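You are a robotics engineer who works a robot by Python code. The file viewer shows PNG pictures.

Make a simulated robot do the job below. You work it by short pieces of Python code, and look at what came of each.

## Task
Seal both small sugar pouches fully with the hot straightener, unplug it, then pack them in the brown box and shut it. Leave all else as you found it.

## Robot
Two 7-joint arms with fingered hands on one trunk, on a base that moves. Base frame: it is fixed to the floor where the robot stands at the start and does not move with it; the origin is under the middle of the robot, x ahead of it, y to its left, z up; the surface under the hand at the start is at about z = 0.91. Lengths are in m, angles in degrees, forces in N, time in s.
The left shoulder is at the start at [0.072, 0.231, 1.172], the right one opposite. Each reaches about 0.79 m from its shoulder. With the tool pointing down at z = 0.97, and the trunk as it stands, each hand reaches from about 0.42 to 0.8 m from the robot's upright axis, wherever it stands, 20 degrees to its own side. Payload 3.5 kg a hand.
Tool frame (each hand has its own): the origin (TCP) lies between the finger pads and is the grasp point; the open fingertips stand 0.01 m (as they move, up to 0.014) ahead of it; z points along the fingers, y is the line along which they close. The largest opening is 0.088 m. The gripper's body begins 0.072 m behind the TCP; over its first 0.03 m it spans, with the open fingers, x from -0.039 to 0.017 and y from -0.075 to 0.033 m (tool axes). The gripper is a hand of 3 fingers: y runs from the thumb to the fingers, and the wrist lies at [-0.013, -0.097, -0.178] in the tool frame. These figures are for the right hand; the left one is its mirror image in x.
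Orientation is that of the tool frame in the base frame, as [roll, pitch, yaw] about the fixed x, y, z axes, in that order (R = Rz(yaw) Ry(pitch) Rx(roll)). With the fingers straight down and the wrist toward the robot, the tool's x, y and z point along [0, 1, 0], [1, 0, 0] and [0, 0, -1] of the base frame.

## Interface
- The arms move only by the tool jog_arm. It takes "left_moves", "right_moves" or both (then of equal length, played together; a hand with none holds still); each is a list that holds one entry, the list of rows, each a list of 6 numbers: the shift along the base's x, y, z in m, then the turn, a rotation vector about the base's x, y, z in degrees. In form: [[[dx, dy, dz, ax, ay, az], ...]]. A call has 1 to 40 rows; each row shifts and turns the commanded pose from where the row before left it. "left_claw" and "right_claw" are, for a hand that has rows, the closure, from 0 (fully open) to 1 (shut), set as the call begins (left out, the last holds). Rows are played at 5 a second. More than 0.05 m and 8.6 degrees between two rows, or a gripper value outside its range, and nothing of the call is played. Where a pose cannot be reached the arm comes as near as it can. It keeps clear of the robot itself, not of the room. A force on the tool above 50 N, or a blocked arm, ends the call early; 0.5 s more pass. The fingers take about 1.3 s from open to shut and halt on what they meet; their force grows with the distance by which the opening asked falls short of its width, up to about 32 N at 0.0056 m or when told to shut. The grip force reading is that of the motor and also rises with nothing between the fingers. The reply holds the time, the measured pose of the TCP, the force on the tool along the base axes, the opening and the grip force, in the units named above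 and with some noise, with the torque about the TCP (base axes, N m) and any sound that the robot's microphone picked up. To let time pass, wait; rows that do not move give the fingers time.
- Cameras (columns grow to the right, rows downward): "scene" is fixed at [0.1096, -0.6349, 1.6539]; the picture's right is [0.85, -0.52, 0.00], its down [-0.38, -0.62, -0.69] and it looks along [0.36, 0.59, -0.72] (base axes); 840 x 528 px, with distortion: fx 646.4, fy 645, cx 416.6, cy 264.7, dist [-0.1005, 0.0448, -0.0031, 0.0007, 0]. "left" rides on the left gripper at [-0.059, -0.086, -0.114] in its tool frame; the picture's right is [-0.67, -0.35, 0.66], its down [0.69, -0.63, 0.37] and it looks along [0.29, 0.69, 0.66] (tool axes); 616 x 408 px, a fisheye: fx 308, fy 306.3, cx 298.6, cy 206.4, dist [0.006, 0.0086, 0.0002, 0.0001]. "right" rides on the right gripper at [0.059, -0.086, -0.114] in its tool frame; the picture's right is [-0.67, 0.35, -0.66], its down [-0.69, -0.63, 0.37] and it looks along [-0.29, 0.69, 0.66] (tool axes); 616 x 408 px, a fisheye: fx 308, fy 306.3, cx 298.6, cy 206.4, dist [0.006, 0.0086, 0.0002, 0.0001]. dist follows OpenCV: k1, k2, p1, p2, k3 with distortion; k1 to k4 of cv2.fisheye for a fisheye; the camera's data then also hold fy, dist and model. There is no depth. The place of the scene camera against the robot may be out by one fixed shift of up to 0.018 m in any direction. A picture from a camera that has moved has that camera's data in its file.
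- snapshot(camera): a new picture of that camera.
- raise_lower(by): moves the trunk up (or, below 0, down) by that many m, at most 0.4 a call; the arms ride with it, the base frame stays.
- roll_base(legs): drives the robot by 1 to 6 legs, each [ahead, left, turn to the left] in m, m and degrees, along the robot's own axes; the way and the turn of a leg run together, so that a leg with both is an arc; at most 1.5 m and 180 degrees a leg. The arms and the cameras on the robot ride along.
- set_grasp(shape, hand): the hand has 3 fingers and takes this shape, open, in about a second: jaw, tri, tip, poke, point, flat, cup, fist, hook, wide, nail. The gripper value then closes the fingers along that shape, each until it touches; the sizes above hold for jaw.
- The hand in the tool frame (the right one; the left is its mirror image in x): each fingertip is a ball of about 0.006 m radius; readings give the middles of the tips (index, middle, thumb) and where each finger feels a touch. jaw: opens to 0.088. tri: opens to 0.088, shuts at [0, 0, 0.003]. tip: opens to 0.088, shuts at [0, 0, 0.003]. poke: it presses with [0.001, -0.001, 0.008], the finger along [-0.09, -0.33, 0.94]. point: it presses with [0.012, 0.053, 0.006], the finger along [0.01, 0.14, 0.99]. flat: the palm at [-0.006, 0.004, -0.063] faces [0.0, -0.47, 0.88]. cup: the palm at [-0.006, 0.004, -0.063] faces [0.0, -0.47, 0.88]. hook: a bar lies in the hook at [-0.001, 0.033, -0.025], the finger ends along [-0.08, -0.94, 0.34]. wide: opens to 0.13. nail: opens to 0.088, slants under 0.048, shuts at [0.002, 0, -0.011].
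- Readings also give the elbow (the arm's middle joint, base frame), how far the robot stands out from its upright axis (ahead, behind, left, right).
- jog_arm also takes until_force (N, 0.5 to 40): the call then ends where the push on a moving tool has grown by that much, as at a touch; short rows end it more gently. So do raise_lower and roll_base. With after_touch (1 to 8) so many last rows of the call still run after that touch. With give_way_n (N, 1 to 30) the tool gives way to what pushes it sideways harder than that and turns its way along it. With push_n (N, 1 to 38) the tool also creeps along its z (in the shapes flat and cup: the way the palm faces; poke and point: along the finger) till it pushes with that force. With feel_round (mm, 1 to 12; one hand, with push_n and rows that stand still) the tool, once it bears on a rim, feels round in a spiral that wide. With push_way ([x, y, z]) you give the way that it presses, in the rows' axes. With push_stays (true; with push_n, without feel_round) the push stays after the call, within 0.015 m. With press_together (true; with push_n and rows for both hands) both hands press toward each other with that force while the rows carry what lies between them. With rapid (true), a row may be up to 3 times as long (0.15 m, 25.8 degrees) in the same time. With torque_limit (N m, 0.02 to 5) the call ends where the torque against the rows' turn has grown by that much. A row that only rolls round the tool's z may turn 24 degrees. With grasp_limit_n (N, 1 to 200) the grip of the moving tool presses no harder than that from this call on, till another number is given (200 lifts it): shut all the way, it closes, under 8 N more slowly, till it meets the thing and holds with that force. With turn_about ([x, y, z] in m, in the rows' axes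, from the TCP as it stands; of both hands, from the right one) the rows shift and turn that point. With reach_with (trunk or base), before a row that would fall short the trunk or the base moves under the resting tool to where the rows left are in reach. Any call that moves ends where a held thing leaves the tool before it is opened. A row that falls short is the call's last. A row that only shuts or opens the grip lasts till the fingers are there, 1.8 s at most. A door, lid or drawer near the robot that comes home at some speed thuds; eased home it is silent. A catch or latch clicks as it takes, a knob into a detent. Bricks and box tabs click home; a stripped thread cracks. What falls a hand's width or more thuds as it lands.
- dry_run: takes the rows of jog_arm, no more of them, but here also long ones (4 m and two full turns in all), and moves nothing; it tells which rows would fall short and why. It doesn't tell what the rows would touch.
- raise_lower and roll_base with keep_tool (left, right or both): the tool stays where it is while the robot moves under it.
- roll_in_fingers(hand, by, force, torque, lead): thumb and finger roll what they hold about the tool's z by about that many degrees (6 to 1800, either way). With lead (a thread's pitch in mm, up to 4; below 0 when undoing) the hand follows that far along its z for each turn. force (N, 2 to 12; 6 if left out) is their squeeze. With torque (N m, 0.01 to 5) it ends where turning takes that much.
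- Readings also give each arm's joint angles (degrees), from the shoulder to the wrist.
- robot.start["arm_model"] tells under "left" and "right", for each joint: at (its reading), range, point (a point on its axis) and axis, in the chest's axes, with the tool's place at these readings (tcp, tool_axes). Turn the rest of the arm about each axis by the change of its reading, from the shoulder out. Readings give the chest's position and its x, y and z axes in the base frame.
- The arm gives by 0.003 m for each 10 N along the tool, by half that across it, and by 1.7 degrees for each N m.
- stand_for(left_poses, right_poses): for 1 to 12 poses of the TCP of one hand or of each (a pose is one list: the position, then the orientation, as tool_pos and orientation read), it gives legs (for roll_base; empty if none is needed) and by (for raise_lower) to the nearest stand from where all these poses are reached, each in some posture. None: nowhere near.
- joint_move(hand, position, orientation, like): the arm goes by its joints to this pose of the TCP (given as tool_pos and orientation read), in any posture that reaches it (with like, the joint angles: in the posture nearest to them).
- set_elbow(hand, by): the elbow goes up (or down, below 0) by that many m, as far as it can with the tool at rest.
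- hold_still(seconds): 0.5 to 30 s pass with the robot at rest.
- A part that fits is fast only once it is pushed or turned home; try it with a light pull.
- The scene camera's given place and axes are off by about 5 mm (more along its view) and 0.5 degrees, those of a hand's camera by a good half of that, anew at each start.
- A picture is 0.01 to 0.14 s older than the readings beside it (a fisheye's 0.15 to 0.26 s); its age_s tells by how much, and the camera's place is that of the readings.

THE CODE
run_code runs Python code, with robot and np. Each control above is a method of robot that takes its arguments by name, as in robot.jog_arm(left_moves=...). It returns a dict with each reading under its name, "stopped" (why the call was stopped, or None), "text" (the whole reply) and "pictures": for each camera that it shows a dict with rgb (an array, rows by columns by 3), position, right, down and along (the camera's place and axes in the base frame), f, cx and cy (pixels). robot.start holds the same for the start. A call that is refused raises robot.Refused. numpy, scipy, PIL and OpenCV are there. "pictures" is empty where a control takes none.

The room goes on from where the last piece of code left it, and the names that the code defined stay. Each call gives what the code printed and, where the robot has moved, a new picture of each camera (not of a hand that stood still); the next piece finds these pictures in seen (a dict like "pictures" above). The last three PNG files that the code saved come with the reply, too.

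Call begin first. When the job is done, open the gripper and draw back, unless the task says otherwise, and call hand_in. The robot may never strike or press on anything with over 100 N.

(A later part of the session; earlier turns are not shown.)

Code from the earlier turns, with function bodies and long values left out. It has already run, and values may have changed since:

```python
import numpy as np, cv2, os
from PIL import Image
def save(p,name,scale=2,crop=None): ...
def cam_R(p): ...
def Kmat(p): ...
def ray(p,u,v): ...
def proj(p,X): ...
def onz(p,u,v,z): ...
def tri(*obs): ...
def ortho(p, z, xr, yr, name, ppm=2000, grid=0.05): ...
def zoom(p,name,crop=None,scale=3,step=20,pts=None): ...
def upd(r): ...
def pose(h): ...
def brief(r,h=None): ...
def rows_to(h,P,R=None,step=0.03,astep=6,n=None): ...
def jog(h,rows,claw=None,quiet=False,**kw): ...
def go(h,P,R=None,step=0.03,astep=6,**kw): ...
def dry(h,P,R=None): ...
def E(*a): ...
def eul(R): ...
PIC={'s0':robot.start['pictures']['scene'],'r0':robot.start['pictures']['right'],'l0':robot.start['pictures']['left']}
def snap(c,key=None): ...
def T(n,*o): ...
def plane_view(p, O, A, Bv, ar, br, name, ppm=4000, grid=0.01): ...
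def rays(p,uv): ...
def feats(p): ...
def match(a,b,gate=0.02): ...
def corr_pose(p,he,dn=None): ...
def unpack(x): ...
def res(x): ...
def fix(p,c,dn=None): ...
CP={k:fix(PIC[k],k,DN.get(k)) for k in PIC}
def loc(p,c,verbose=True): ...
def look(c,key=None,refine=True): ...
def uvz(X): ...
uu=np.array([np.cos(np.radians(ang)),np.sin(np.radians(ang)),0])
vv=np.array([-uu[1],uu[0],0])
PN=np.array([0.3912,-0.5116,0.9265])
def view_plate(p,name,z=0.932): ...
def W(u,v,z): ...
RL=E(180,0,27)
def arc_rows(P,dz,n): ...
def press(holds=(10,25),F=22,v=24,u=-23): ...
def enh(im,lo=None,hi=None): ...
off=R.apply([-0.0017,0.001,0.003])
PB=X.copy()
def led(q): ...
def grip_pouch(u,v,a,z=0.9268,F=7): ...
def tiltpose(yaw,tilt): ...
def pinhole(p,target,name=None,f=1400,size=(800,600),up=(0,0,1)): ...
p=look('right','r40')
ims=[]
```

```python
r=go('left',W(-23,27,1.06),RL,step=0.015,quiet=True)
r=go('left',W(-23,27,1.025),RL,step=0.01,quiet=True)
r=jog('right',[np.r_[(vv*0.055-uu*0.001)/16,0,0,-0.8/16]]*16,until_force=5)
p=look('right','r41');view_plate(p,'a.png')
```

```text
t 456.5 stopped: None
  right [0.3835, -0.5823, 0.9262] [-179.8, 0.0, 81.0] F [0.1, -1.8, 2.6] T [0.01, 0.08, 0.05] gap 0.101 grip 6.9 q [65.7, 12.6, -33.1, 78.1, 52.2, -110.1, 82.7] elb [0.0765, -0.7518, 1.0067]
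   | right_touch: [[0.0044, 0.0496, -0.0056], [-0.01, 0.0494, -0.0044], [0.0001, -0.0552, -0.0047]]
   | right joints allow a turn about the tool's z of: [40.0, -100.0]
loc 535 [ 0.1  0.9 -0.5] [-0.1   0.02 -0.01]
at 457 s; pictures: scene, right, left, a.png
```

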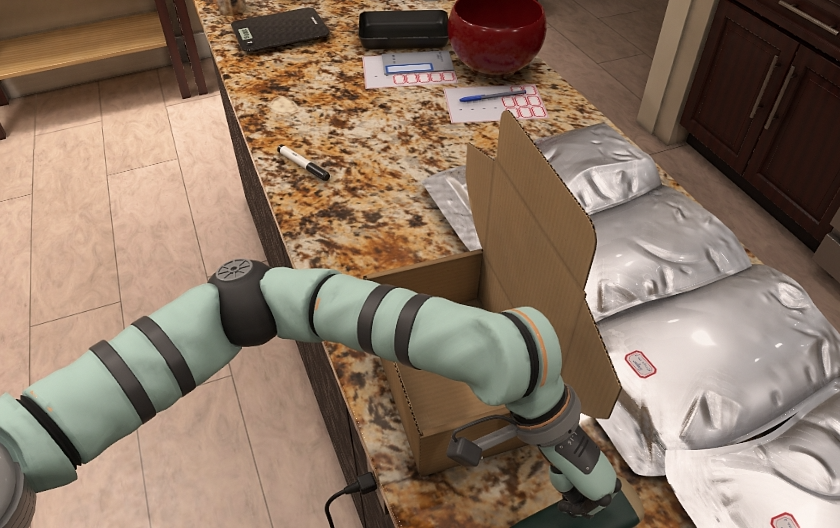

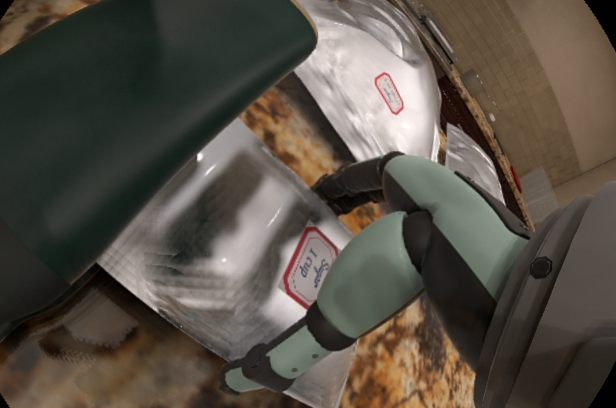

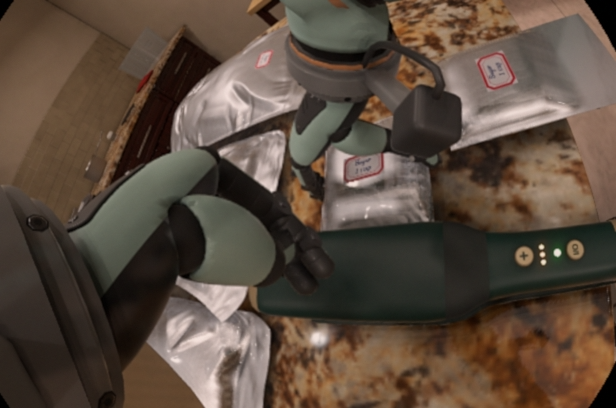

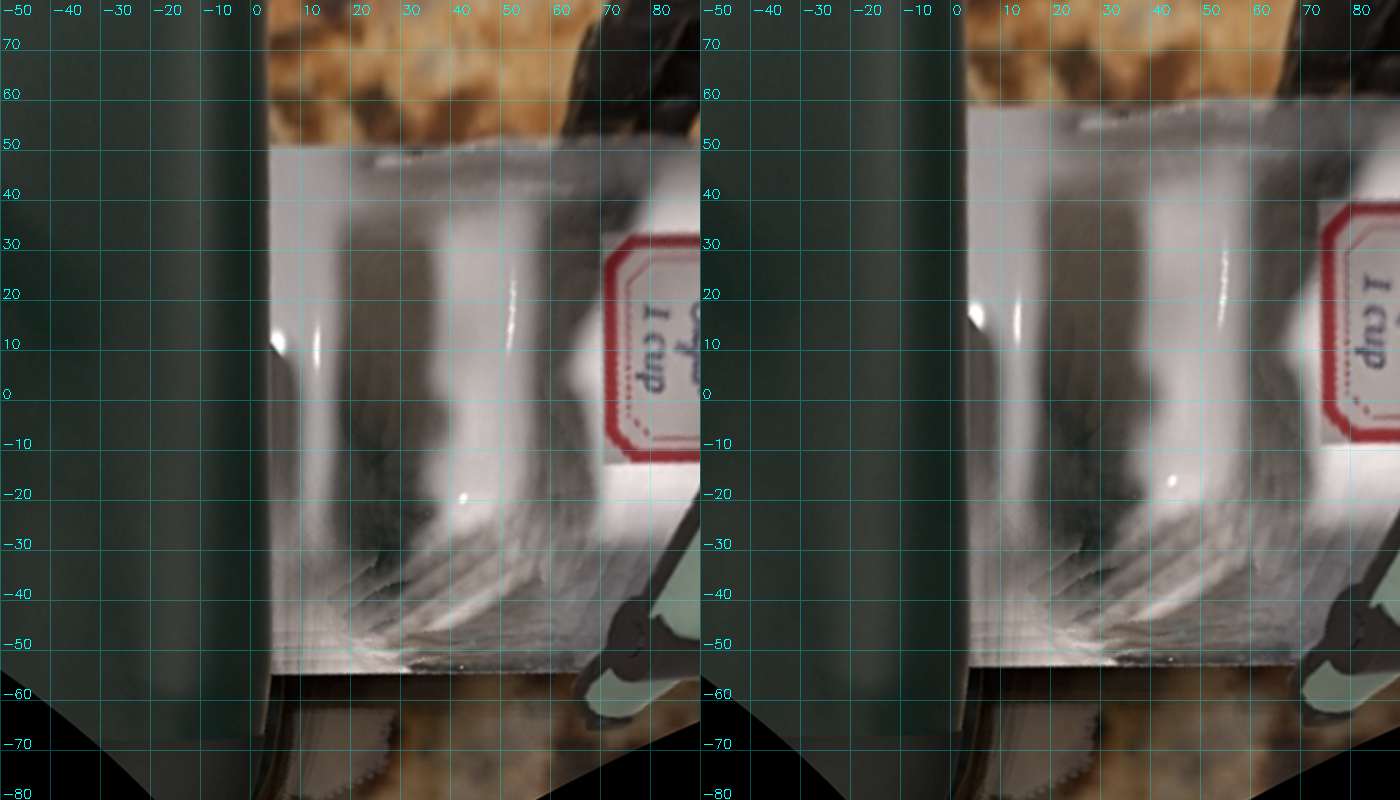

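```python
r=jog('right',[np.r_[uu*0.0007,0,0,0]]*2,quiet=True)
o5=press(holds=(43,),F=20,v=27,u=-20)
r=go('left',W(-23,27,1.025),RL,step=0.01,quiet=True)
r=jog('right',[np.r_[-vv*0.004,0,0,0]]*15+[[0]*6]*2)
p=look('right','r42')
def lipview(p,v0,name,uc=0):
    a=plane_view(p,W(uc,0,0.932),-vv,uu,(v0-0.02,v0+0.08),(-0.065,0.065),None,ppm=6500,grid=0.01)
    b=plane_view(p,W(uc,0,0.932),-vv,uu,(v0-0.02,v0+0.08),(-0.065,0.065),None,ppm=6500,grid=0)
    Image.fromarray(np.hstack([a,enh(b,110,230)])).save(name)
lipview(p,0.03,'a.png')
```

```text
['heard: click']
t 462.4 stopped: stopped in row 10 (left hand): the force on the tool changed by as much as was asked; the commanded pose now lies on the row's line, as far along as the tool got
  left [0.3835, -0.4823, 0.9554] [-179.9, -0.2, 26.5] F [-0.8, 0.5, 3.5] T [0.0, 0.01, -0.02] gap 0.0 grip 32.3 q [75.8, 44.4, -54.7, 81.0, 101.6, -71.5, 12.3] elb [0.1694, -0.1696, 1.1035]
   | left_touch: [-, [0.0053, -0.0088, 0.0035], -]
   | right_touch: [[0.0044, 0.0492, -0.0047], [-0.0101, 0.0487, -0.0025], [0.0, -0.0555, -0.003]]
   | left joints allow a turn about the tool's z of: [60.0, -50.0]
   | stopped in row 10 (left hand): the force on the tool changed by as much as was asked; the commanded pose now lies on the row's line, as far along as the tool got
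touch [-11.7  28.  955.4]
Traceback (most recent call last):
  File "code71", line 3, in <module>
    o5=press(holds=(43,),F=20,v=27,u=-20)
  File "code42", line 12, in press
    r=jog('left',[[0]*6]*n,push_n=F,push_stays=True)
  File "code2", line 89, in jog
    r=robot.jog_arm(**a,**kw)
Refused: the rows must be a list of 1 to 40 entries
at 462 s; pictures: scene, left
```

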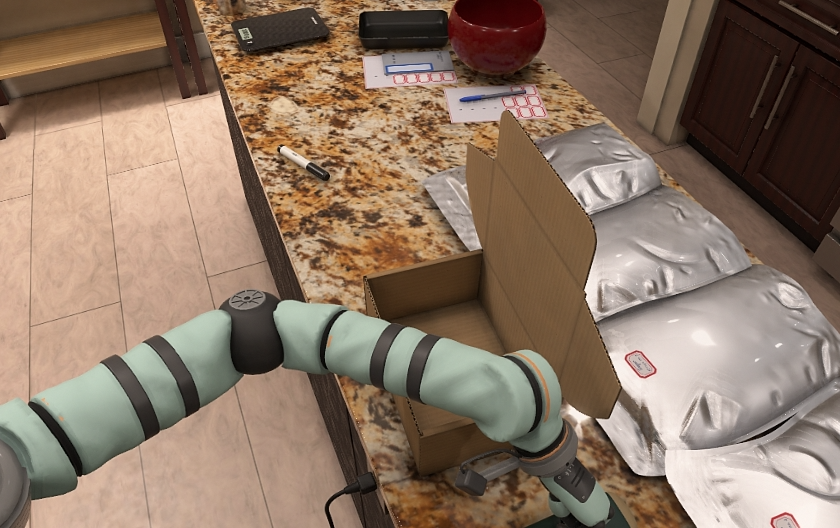

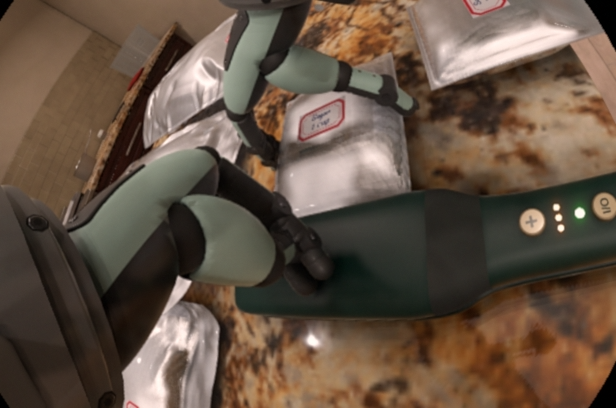

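```python
r=jog('left',[[0]*6]*40,push_n=20)
P2,_=pose('left')
r=jog('left',arc_rows(P2,0.045,9)+[[0,0,0.01,0,0,0]]*3,quiet=True)
r=jog('right',[np.r_[-vv*0.004,0,0,0]]*15+[[0]*6]*2)
p=look('right','r42')
def lipview(p,v0,name,uc=0):
    a=plane_view(p,W(uc,0,0.932),-vv,uu,(v0-0.02,v0+0.08),(-0.065,0.065),None,ppm=6500,grid=0.01)
    b=plane_view(p,W(uc,0,0.932),-vv,uu,(v0-0.02,v0+0.08),(-0.065,0.065),None,ppm=6500,grid=0)
    Image.fromarray(np.hstack([a,enh(b,110,230)])).save(name)
lipview(p,0.03,'a.png')
```

```text
t 470.5 stopped: None
  left [0.3834, -0.4831, 0.9531] [180.0, 0.0, 26.6] F [2.8, -2.6, 20.5] T [0.15, 0.15, 0.01] gap 0.0 grip 31.6 q [75.6, 44.1, -54.6, 80.3, 101.4, -71.2, 11.8] elb [0.1698, -0.174, 1.1031]
   | left_mean force: [2.95, -1.88, 19.23]
   | left_touch: [[-0.0062, -0.007, -0.002], [0.0046, -0.0109, 0.0032], -]
   | right_mean force: [1.22, -0.26, 0.95]
   | right_touch: [[0.0055, 0.0488, -0.0043], [-0.0095, 0.0493, -0.0034], [0.0015, -0.0555, -0.0023]]
   | left joints allow a turn about the tool's z of: [60.0, -50.0]
t 477.6 stopped: None
  right [0.3765, -0.6399, 0.9304] [-179.7, -0.1, 80.7] F [0.1, 4.6, 9.1] T [0.08, 0.32, -0.11] gap 0.0939 grip 7.2 q [61.6, 19.2, -29.1, 84.1, 55.7, -111.0, 78.6] elb [0.0611, -0.7894, 0.9983]
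   | left_mean force: [-0.14, -0.01, 0.84]
   | right_mean force: [0.01, 3.82, 8.38]
   | right_touch: [[0.006, 0.0452, -0.0025], [-0.0073, 0.0461, -0.0013], [0.0008, -0.0556, 0.0002]]
   | right joints allow a turn about the tool's z of: [70.0, -100.0]
loc 942 [-0.2  1.2 -0.2] [ 0.03 -0.02  0.05]
at 478 s; pictures: scene, right, left, a.png
```

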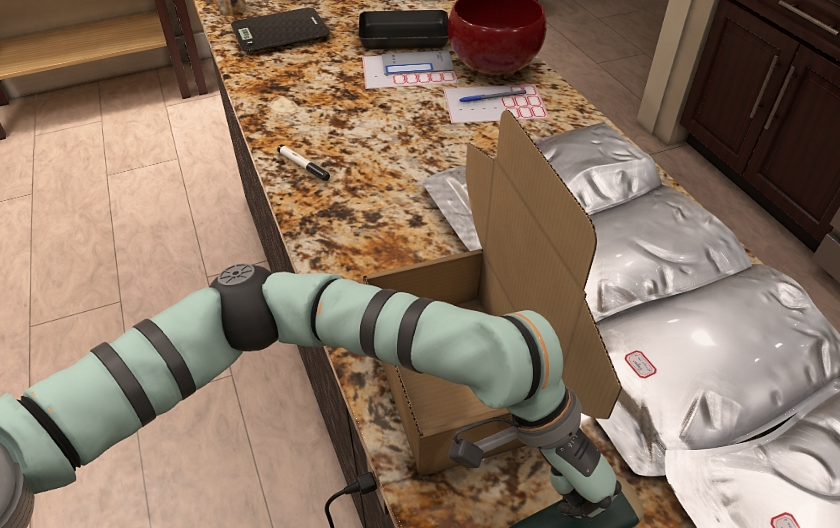

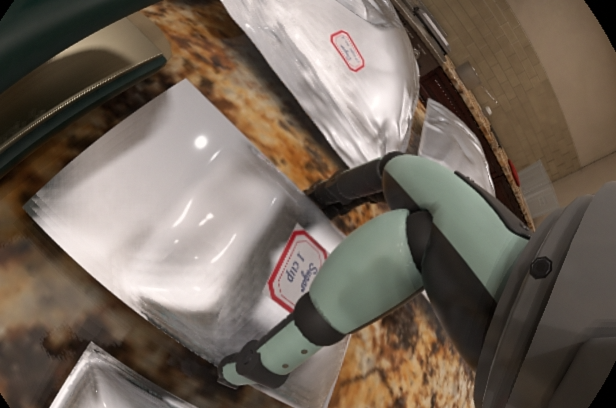

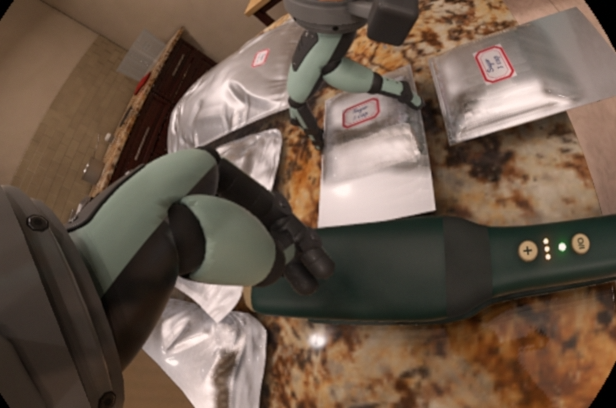

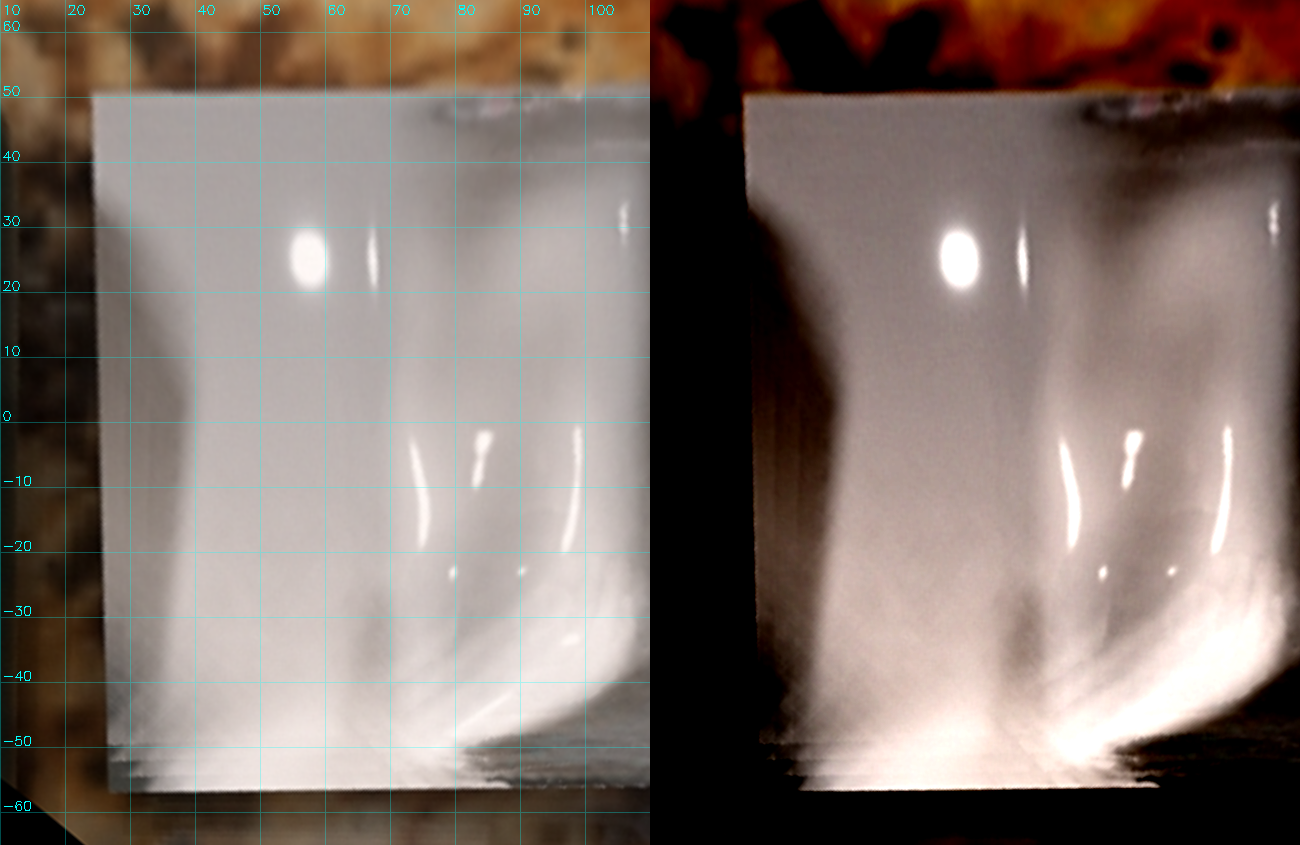

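```python
r=jog('right',[[0]*6]*3,claw=0.2,quiet=True)
r=jog('right',[[0]*6]*3,claw=0.12,quiet=True)
r=jog('right',[[0,0,0.01,0,0,0]]*4,quiet=True)
r=jog('right',[np.r_[-vv*0.01,0,0,0]]*4,claw=0.0,quiet=True)
r=go('left',W(-60,30,1.04),RL,step=0.015,quiet=True)
r=upd(robot.set_grasp(shape='poke',hand='left'))
r=go('left',W(-114,26,1.04),RL,step=0.015,quiet=True)
r=go('left',W(-114,26,0.998),RL,step=0.01,quiet=True)
robot.hold_still(seconds=0.6)
q=look('left','l8')
pts=[PB+vv*0.001-uu*0.001]
zoom(q,'a.png',(280,220,430,320),6,pts=pts)
p=look('right','r43')
plane_view(p,[PN[0],PN[1],0.932],-vv,uu,(0.0,0.22),(-0.10,0.08),'b.png',ppm=4000)
```

```text
loc 1214 [-0.7 -0.1  0.5] [ 0.    0.   -0.07]
loc 1014 [ 0.8 -0.  -1.2] [-0.04 -0.05  0.04]
at 495 s; pictures: scene, right, left, a.png, b.png
```

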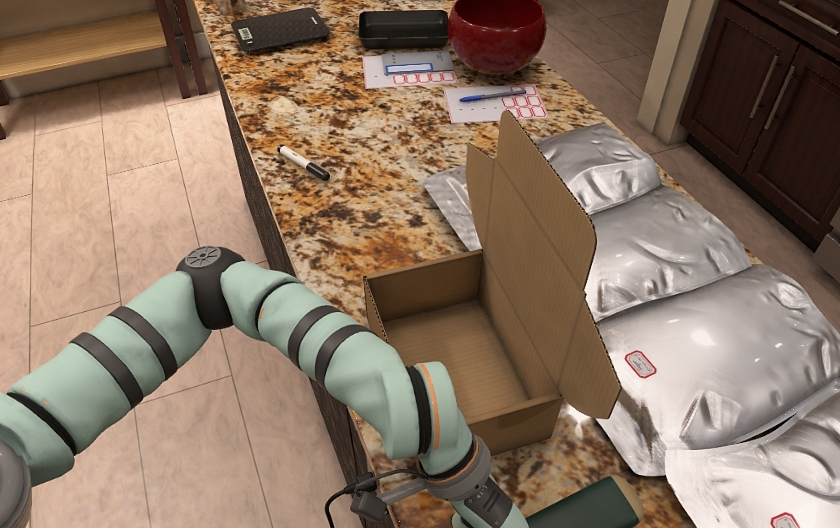

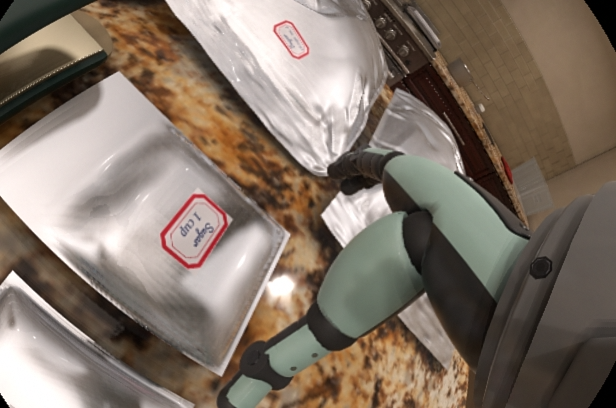

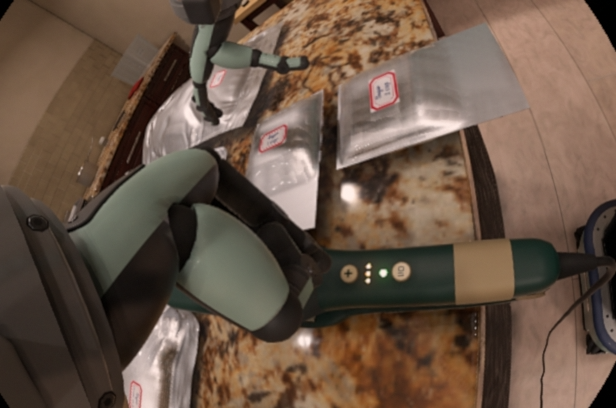

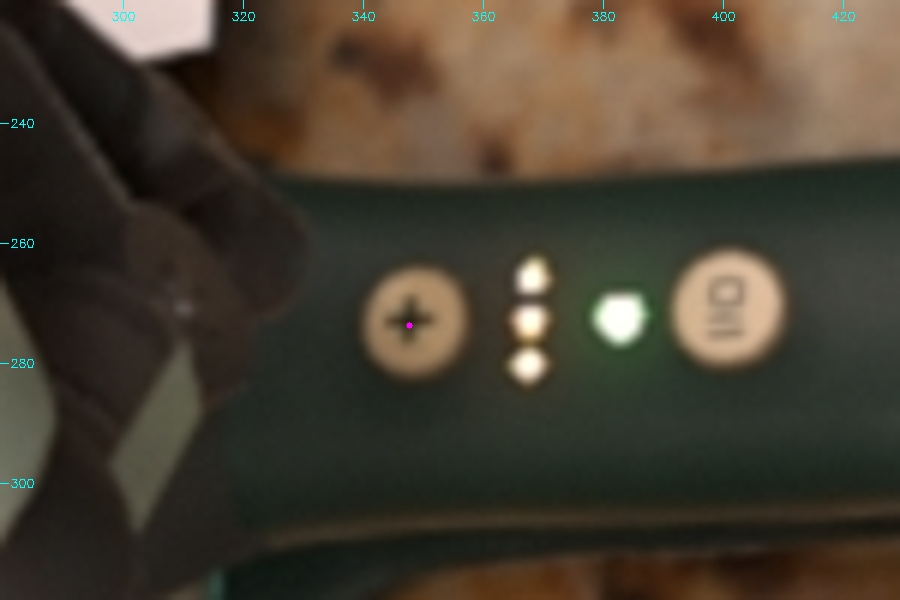

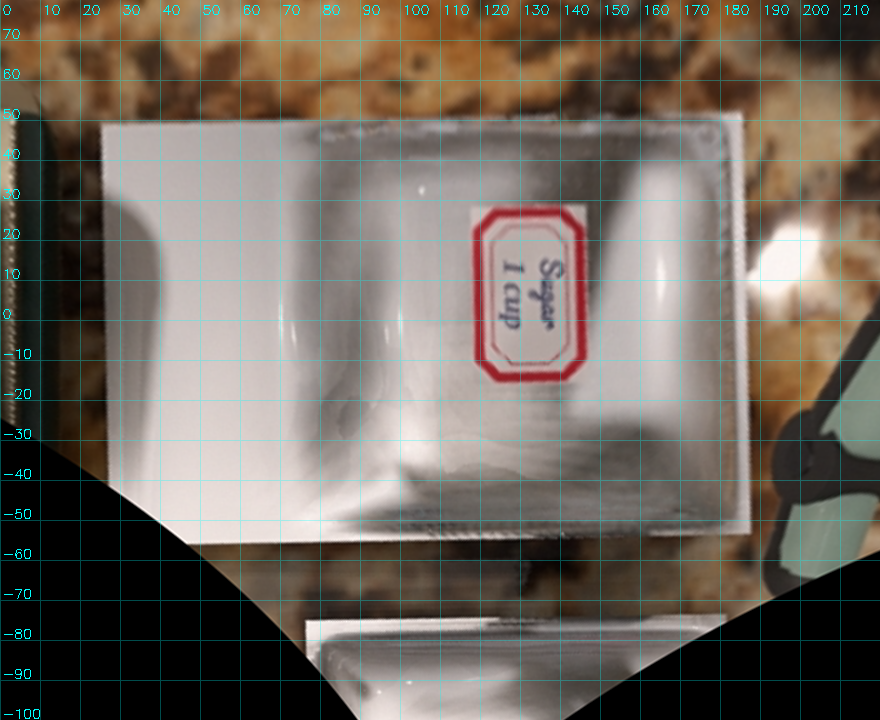

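```python
PB=PB+vv*0.001-uu*0.001
def poke_plus():
    r=go('left',PB-off+np.array([0,0,0.011])-uu*0.001,RL,step=0.004,quiet=True)
    r=jog('left',[np.r_[uu*0.0002+[0,0,-0.001],0,0,0]]*12,until_force=3.5)
    r=jog('left',[[0,0,0.006,0,0,0]]*3+[[0]*6]*2,quiet=True)
    return snap('left')
q=poke_plus();zoom(q,'a.png',(280,220,430,320),5,0)
```

```text
t 499.2 stopped: stopped in row 12 (left hand): the force on the tool changed by as much as was asked; the commanded pose now lies on the row's line, as far along as the tool got
  left [0.2821, -0.4672, 0.9762] [-179.8, -0.1, 26.7] F [-1.0, 0.0, 3.7] T [-0.04, -0.01, -0.02] gap 0.0 grip 0.1 q [73.4, 57.0, -55.6, 110.6, 97.0, -72.4, 33.7] elb [0.1465, -0.1063, 1.1237]
   | left_touch: [[-0.0032, 0.0038, 0.0097], -, -]
   | left joints allow a turn about the tool's z of: [90.0, -140.0]
   | heard: click
   | stopped in row 12 (left hand): the force on the tool changed by as much as was asked; the commanded pose now lies on the row's line, as far along as the tool got
at 500 s; pictures: scene, left, a.png
```

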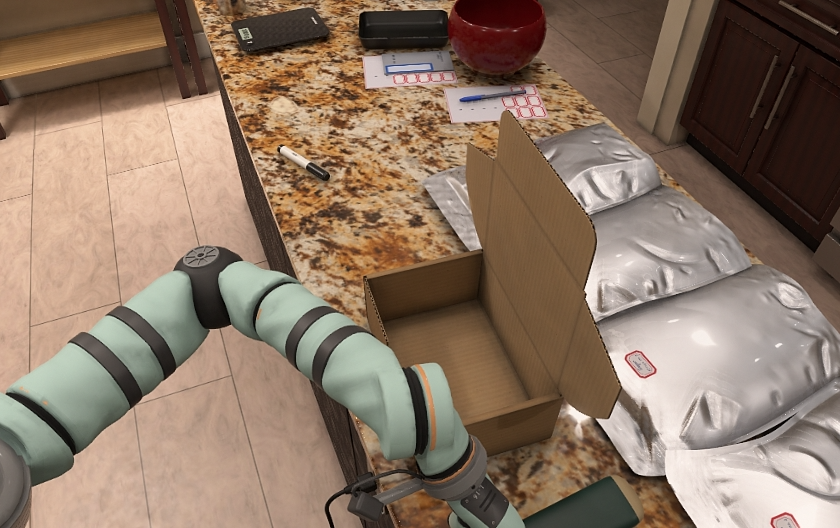

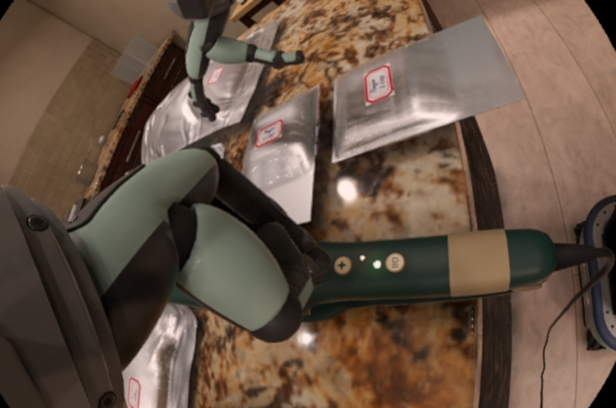

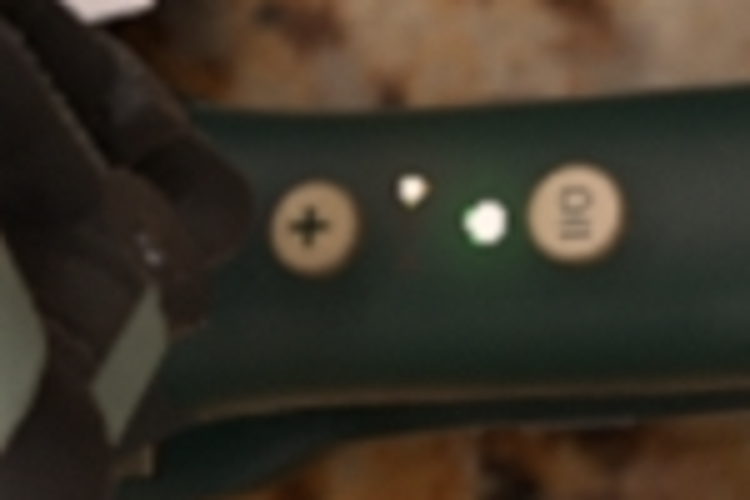

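```python
q=poke_plus();zoom(q,'a.png',(280,220,430,320),5,0)
r=jog('left',[[0,0,0.015,0,0,0]]*3,quiet=True)
r=upd(robot.set_grasp(shape='jaw',hand='left'))
r=go('left',W(-23,27,1.03),RL,step=0.015,claw=1,quiet=True)
def grip_pouch(u,v,a,z=0.9268,F=7,op=0.0):
    d=np.array([np.cos(np.radians(a)),np.sin(np.radians(a))])*2.5
    R=E(180,0,82.1+a)
    r=go('right',W(u+d[0],v+d[1],0.965),R,step=0.015,quiet=True,claw=op)
    r=go('right',W(u+d[0],v+d[1],z+0.006),R,step=0.006,until_force=4,quiet=True)
    if r['stopped']: print('STOP',r['stopped']);return r
    r=go('right',W(u+d[0],v+d[1],z),R,step=0.003,quiet=True)
    r=jog('right',[[0]*6]*5,claw=0.35,grasp_limit_n=F)
    print(r['right_fingertips']);return r
r=grip_pouch(-2,-133,1.0,op=0.06)
r=jog('right',[np.r_[(vv*0.03+uu*0.001)/9,0,0,-1/9]]*9+[[0]*6]*2)
p=look('right','r44');view_plate(p,'b.png')
```

```text
t 504.7 stopped: stopped in row 12 (left hand): the force on the tool changed by as much as was asked; the commanded pose now lies on the row's line, as far along as the tool got
  left [0.2822, -0.469, 0.9765] [-179.8, 0.1, 27.1] F [-0.8, -0.5, 3.2] T [0.0, -0.01, 0.03] gap 0.0 grip 0.0 q [73.7, 56.7, -55.9, 110.5, 96.6, -72.4, 34.7] elb [0.1466, -0.1112, 1.1227]
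   | left_touch: [[-0.0034, 0.0013, 0.0088], -, -]
   | left joints allow a turn about the tool's z of: [90.0, -140.0]
   | heard: click
   | stopped in row 12 (left hand): the force on the tool changed by as much as was asked; the commanded pose now lies on the row's line, as far along as the tool got
t 515.8 stopped: None
  right [0.3727, -0.6443, 0.9265] [-179.9, -0.2, 83.0] F [-1.1, -0.9, 2.9] T [0.03, 0.06, 0.02] gap 0.1001 grip 7.0 q [59.6, 19.7, -28.3, 86.3, 55.5, -110.1, 75.9] elb [0.0572, -0.7974, 0.9923]
   | left_mean force: [0.16, 0.1, -0.07]
   | right_mean force: [0.05, -0.01, 1.07]
   | right_touch: [[0.005, 0.0512, -0.0049], [-0.0089, 0.051, -0.004], [0.0004, -0.0538, -0.0051]]
   | right joints allow a turn about the tool's z of: [70.0, -100.0]
[[0.0049, 0.0553, -0.0012], [-0.0089, 0.0544, 0.0014], [-0.0002, -0.0586, -0.0037]]
t 518.1 stopped: None
  right [0.3776, -0.6145, 0.9272] [179.8, 0.1, 82.5] F [0.2, -2.3, 2.8] T [0.03, 0.05, 0.02] gap 0.1004 grip 7.1 q [61.9, 15.9, -30.1, 83.1, 53.0, -110.2, 78.2] elb [0.0663, -0.7763, 0.9967]
   | left_mean force: [-0.01, -0.05, 0.0]
   | right_mean force: [-0.69, -1.83, 2.68]
   | right_touch: [[0.0046, 0.0518, -0.0049], [-0.0098, 0.0509, -0.0043], [-0.0001, -0.0537, -0.0052]]
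   | right joints allow a turn about the tool's z of: [50.0, -100.0]
loc 713 [ 0.1  1.4 -0.7] [-0.04 -0.07 -0.05]
at 518 s; pictures: scene, right, left, a.png, b.png
```

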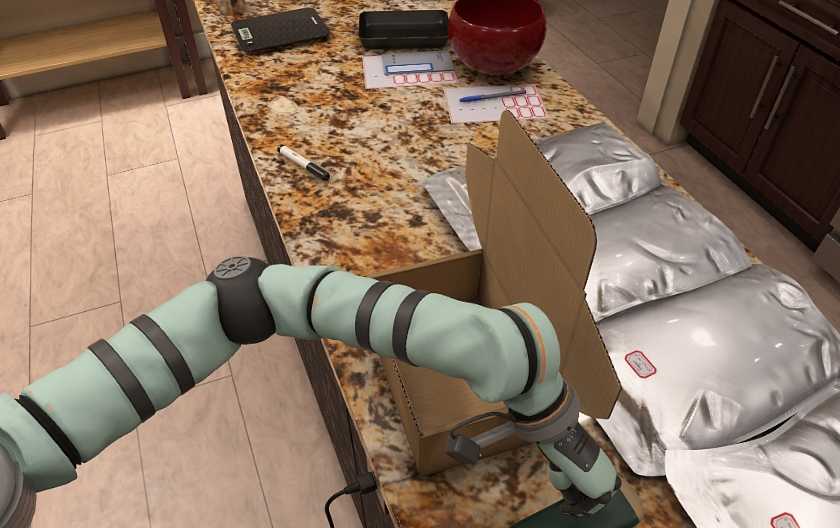

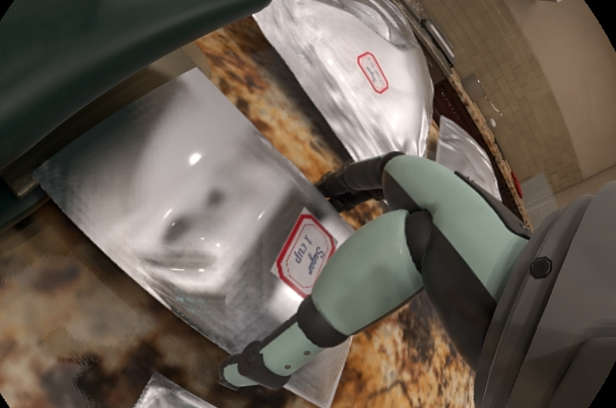

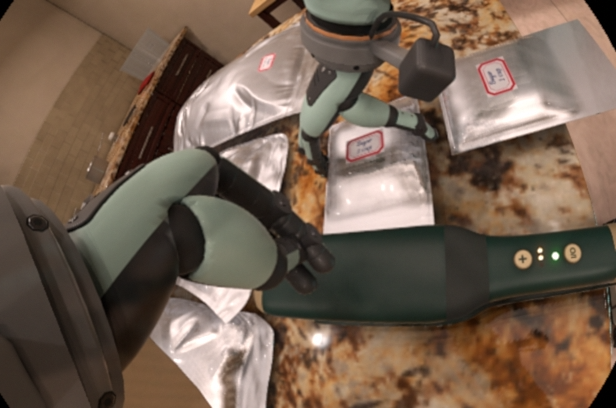

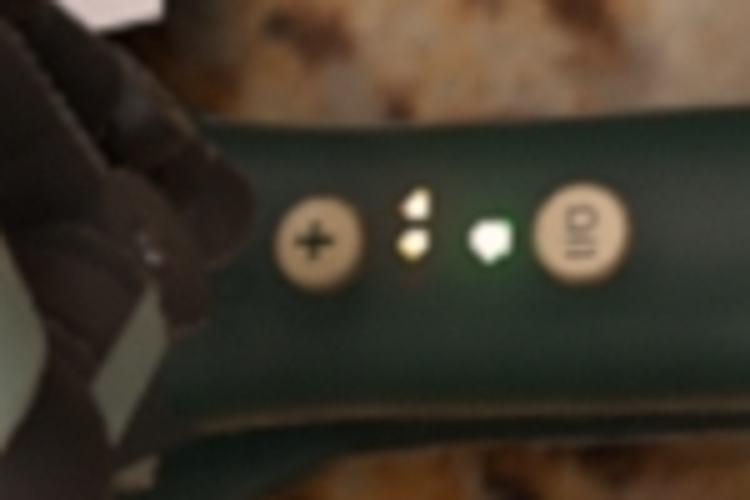

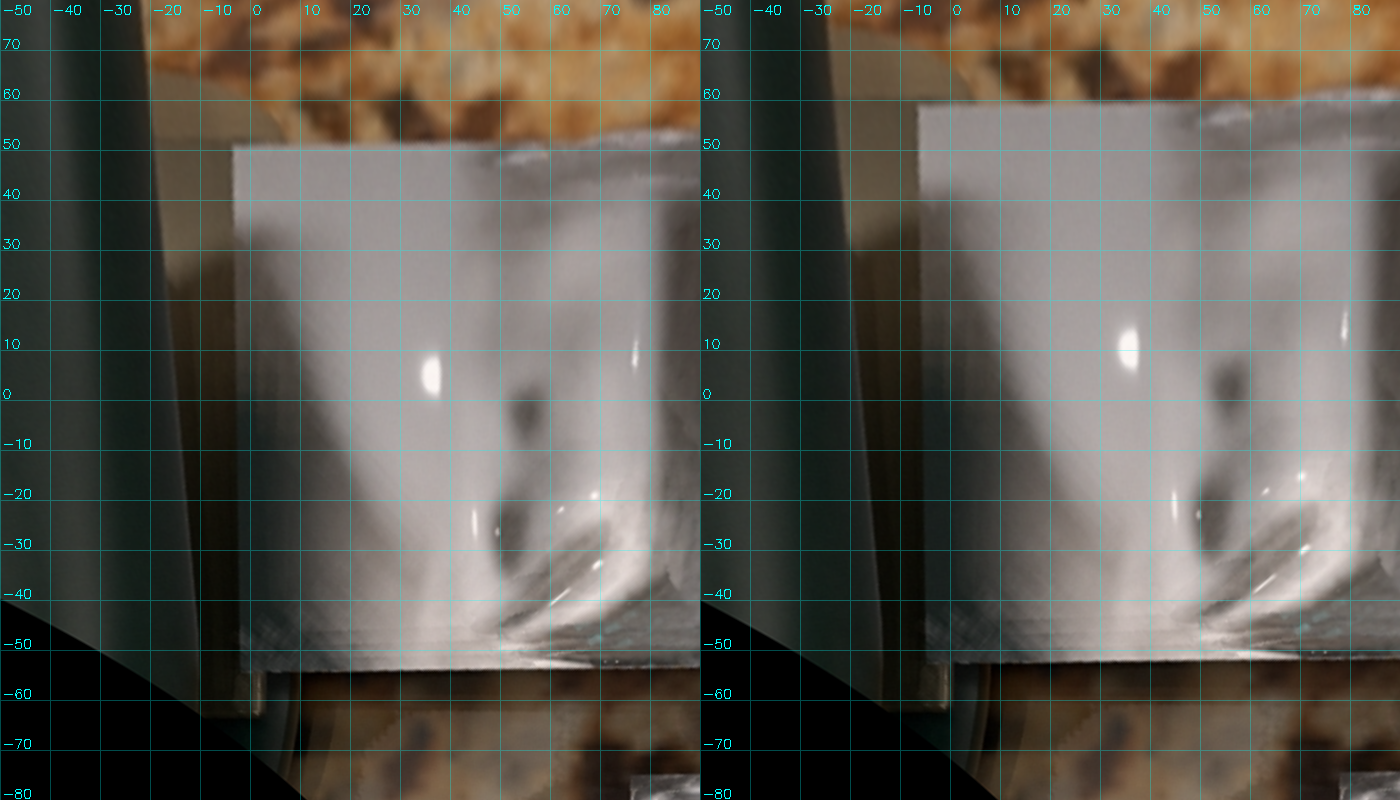

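```python
import inspect
r=robot.hold_still(seconds=0.5)
print(r['text'])
```

```text
clock: 518.6
left_tool_pos: [0.372, -0.4797, 1.0315]
left_orientation: [179.8, -0.2, 27.1]
left_wrist_force: [-0.1, 0.7, 0.0]
left_mean force: [0.15, 0.15, 0.25]
left_torque: [0.01, 0.02, 0.0]
left_finger_gap: 0.0001
left_grip_force: 32.5
left_shape: jaw
left_fingertips: [[-0.0049, -0.0029, 0.0002], [0.0088, -0.0063, -0.0012], [0.0012, 0.0122, -0.0035]]
left_joint angles: [82.9, 48.9, -53.8, 85.3, 108.6, -77.9, 19.3]
left_elbow: [0.1706, -0.1596, 1.1496]
right_tool_pos: [0.3775, -0.6145, 0.9272]
right_orientation: [179.8, 0.0, 82.5]
right_wrist_force: [0.2, -2.1, 2.2]
right_mean force: [0.06, -1.82, 2.86]
right_torque: [0.03, 0.04, 0.0]
right_finger_gap: 0.0999
right_grip_force: 6.9
right_shape: wide
right_fingertips: [[0.0056, 0.0558, -0.0009], [-0.0089, 0.0544, 0.0014], [0.0003, -0.0577, -0.0029]]
right_touch: [[0.0052, 0.051, -0.0052], [-0.0086, 0.0509, -0.0036], [-0.0002, -0.0531, -0.0052]]
right_joint angles: [61.9, 15.9, -30.1, 83.1, 53.0, -110.1, 78.2]
right_elbow: [0.0663, -0.7763, 0.9967]
trunk travel left (down, up): [-0.227, 0.227]
robot x, y, heading: [-0.2225, -0.4818, -8.3]
stands out: [0.68, 0.25, 0.446, 0.324]
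chest position: [-0.2065, -0.4803, 1.151]
chest axes: [[0.9794, -0.1449, -0.1409], [0.1463, 0.9892, -0.0002], [0.1394, -0.0205, 0.99]]
at 519 s; pictures: scene
```

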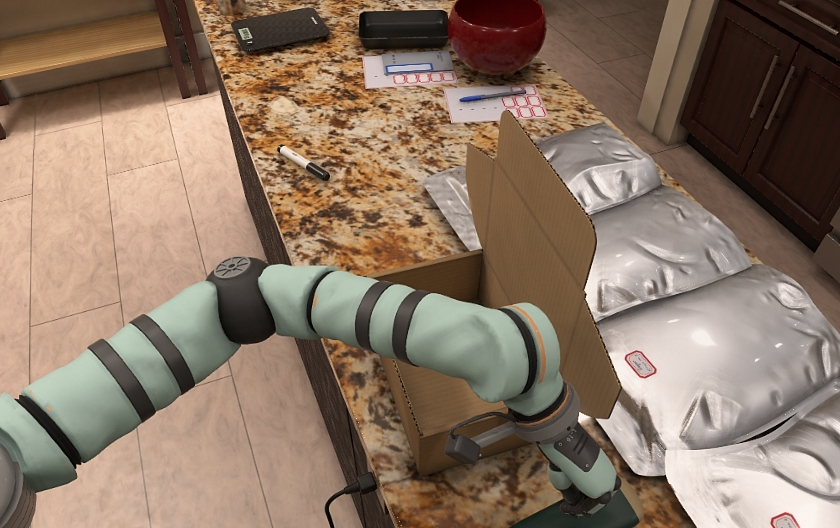

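```python
pr=look('right','a1');pl=look('left','a1l')
zoom(pr,'a.png',scale=2,step=40);zoom(pl,'b.png',scale=2,step=40)
view_plate(pr,'c.png')
print(list(CP.keys()))
print(robot.start['text'][:3000])
```

```text
loc 765 [ 0.1  1.3 -0.7] [-0.05 -0.08 -0.07]
loc 656 [-0.   0.5 -0.6] [ 0.03  0.01 -0.08]
['s0', 'r0', 'l0', 'r1', 'r2', 'r3', 'l1', 'r4', 'r5', 'r6', 'l2', 'r7', 'r8', 'r9', 's1', 'r10', 'r11', 'r12', 'r13', 'l3', 'r14', 'l4', 's2', 'r15', 'r16', 'r17', 'r18', 'r19', 'r20', 'r21', 'r22', 'l5', 'r23', 'r24', 'r25', 'l6', 't0', 't1', 'r26', 'r27', 'v0', 'v1', 'v2', 'l7', 'v3', 'v4', 'v5', 'r28', 'pr_c', 'pr_e', 'pr_a', 'pr_b', 'r29', 'r30', 'v6', 'v7', 'r31', 'r32', 'r33', 'r34', 'r35', 'r36', 'e1', 'e2', 'e3', 'r37', 'r38', 'r39', 'r40', 'pr_d', 'r41', 'r42', 'l8', 'r43', 'r44', 'a1', 'a1l']
clock: 0.0
left_tool_pos: [0.4634, -0.0688, 1.1348]
left_orientation: [-179.9, 0.0, 90.0]
left_wrist_force: [0.1, 0.4, 0.1]
left_torque: [0.01, 0.0, 0.01]
left_finger_gap: 0.0878
left_grip_force: 0.1
left_shape: jaw
left_fingertips: [[-0.0053, 0.0492, 0.0027], [0.0087, 0.0509, 0.003], [-0.0005, -0.0502, 0.0013]]
left_joint angles: [128.3, 33.7, -83.6, 97.3, 115.6, -99.9, 123.2]
left_elbow: [0.3301, 0.2313, 1.3334]
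right_tool_pos: [0.3041, -0.471, 1.0032]
right_orientation: [-179.8, 0.0, 90.1]
right_wrist_force: [-0.4, 0.3, -0.2]
right_torque: [0.03, -0.01, 0.02]
right_finger_gap: 0.0874
right_grip_force: 0.0
right_shape: jaw
right_fingertips: [[0.005, 0.0489, 0.0021], [-0.0086, 0.0497, 0.0031], [0.0003, -0.0506, 0.0005]]
right_joint angles: [-57.4, 73.5, 66.4, 130.6, 104.0, -67.3, 33.7]
right_elbow: [-0.082, -0.5157, 1.1683]
trunk travel left (down, up): [-0.225, 0.23]
robot x, y, heading: [0.0019, -0.005, 0.0]
stands out: [0.527, 0.23, 0.304, 0.578]
chest position: [0.0148, -0.0025, 1.1476]
chest axes: [[0.9899, 0.0003, -0.1416], [0.0, 1.0, 0.0018], [0.1416, -0.0018, 0.9899]]
at 519 s; pictures: a.png, b.png, c.png
```

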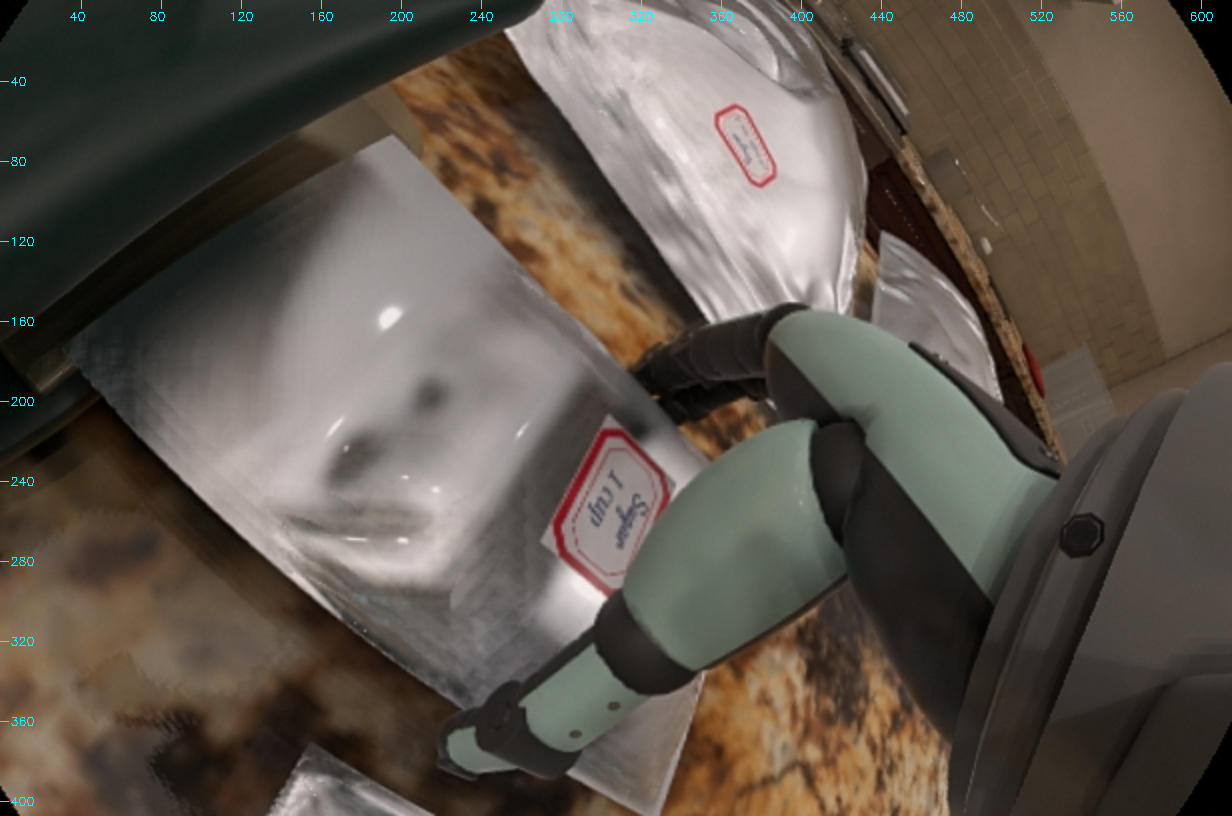

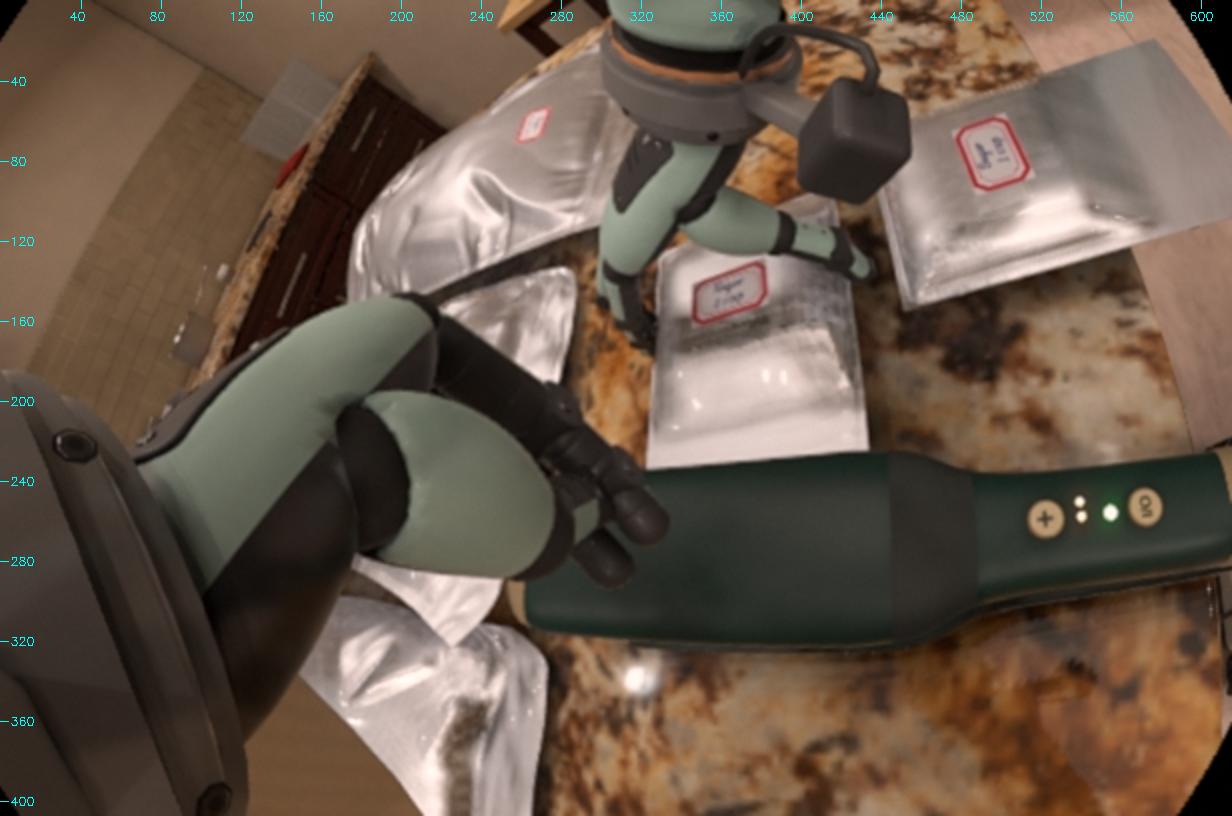

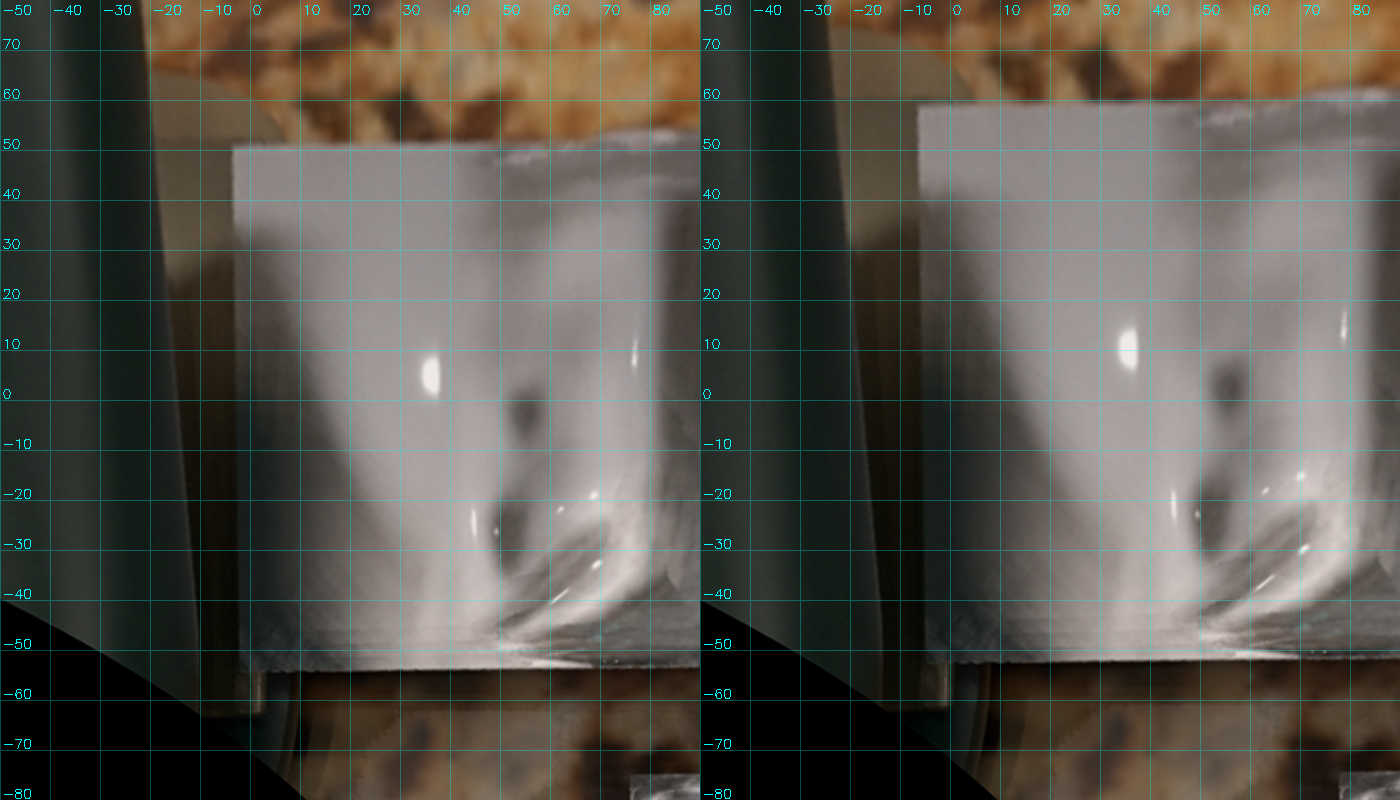

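```python
P,R=pose('right')
print(uvz(P))
r=go('right',W(1.0,uvz(P)[1]+38,0.9268),E(180,0,82.1),step=0.003,until_force=5)
robot.hold_still(seconds=0.5)
p=look('right','a2');view_plate(p,'c.png');print(uvz(pose('right')[0]))
```

```text
[   0.7 -103.8  927.2]
t 521.7 stopped: None
  right [0.382, -0.5769, 0.9273] [-180.0, -0.2, 82.0] F [0.1, -2.2, 4.9] T [0.01, -0.01, 0.01] gap 0.0984 grip 6.7 q [66.0, 12.6, -34.0, 77.7, 52.4, -108.8, 82.1] elb [0.0777, -0.7515, 1.0102]
   | right_touch: [[0.0052, 0.0519, -0.0052], [-0.0092, 0.0522, -0.0036], [0.0002, -0.0528, -0.0041]]
   | right joints allow a turn about the tool's z of: [40.0, -100.0]
loc 437 [-0.6  0.9 -0.1] [ 0.02  0.02 -0.01]
[ -0.1 -65.9 927.3]
at 522 s; pictures: scene, right, c.png
```

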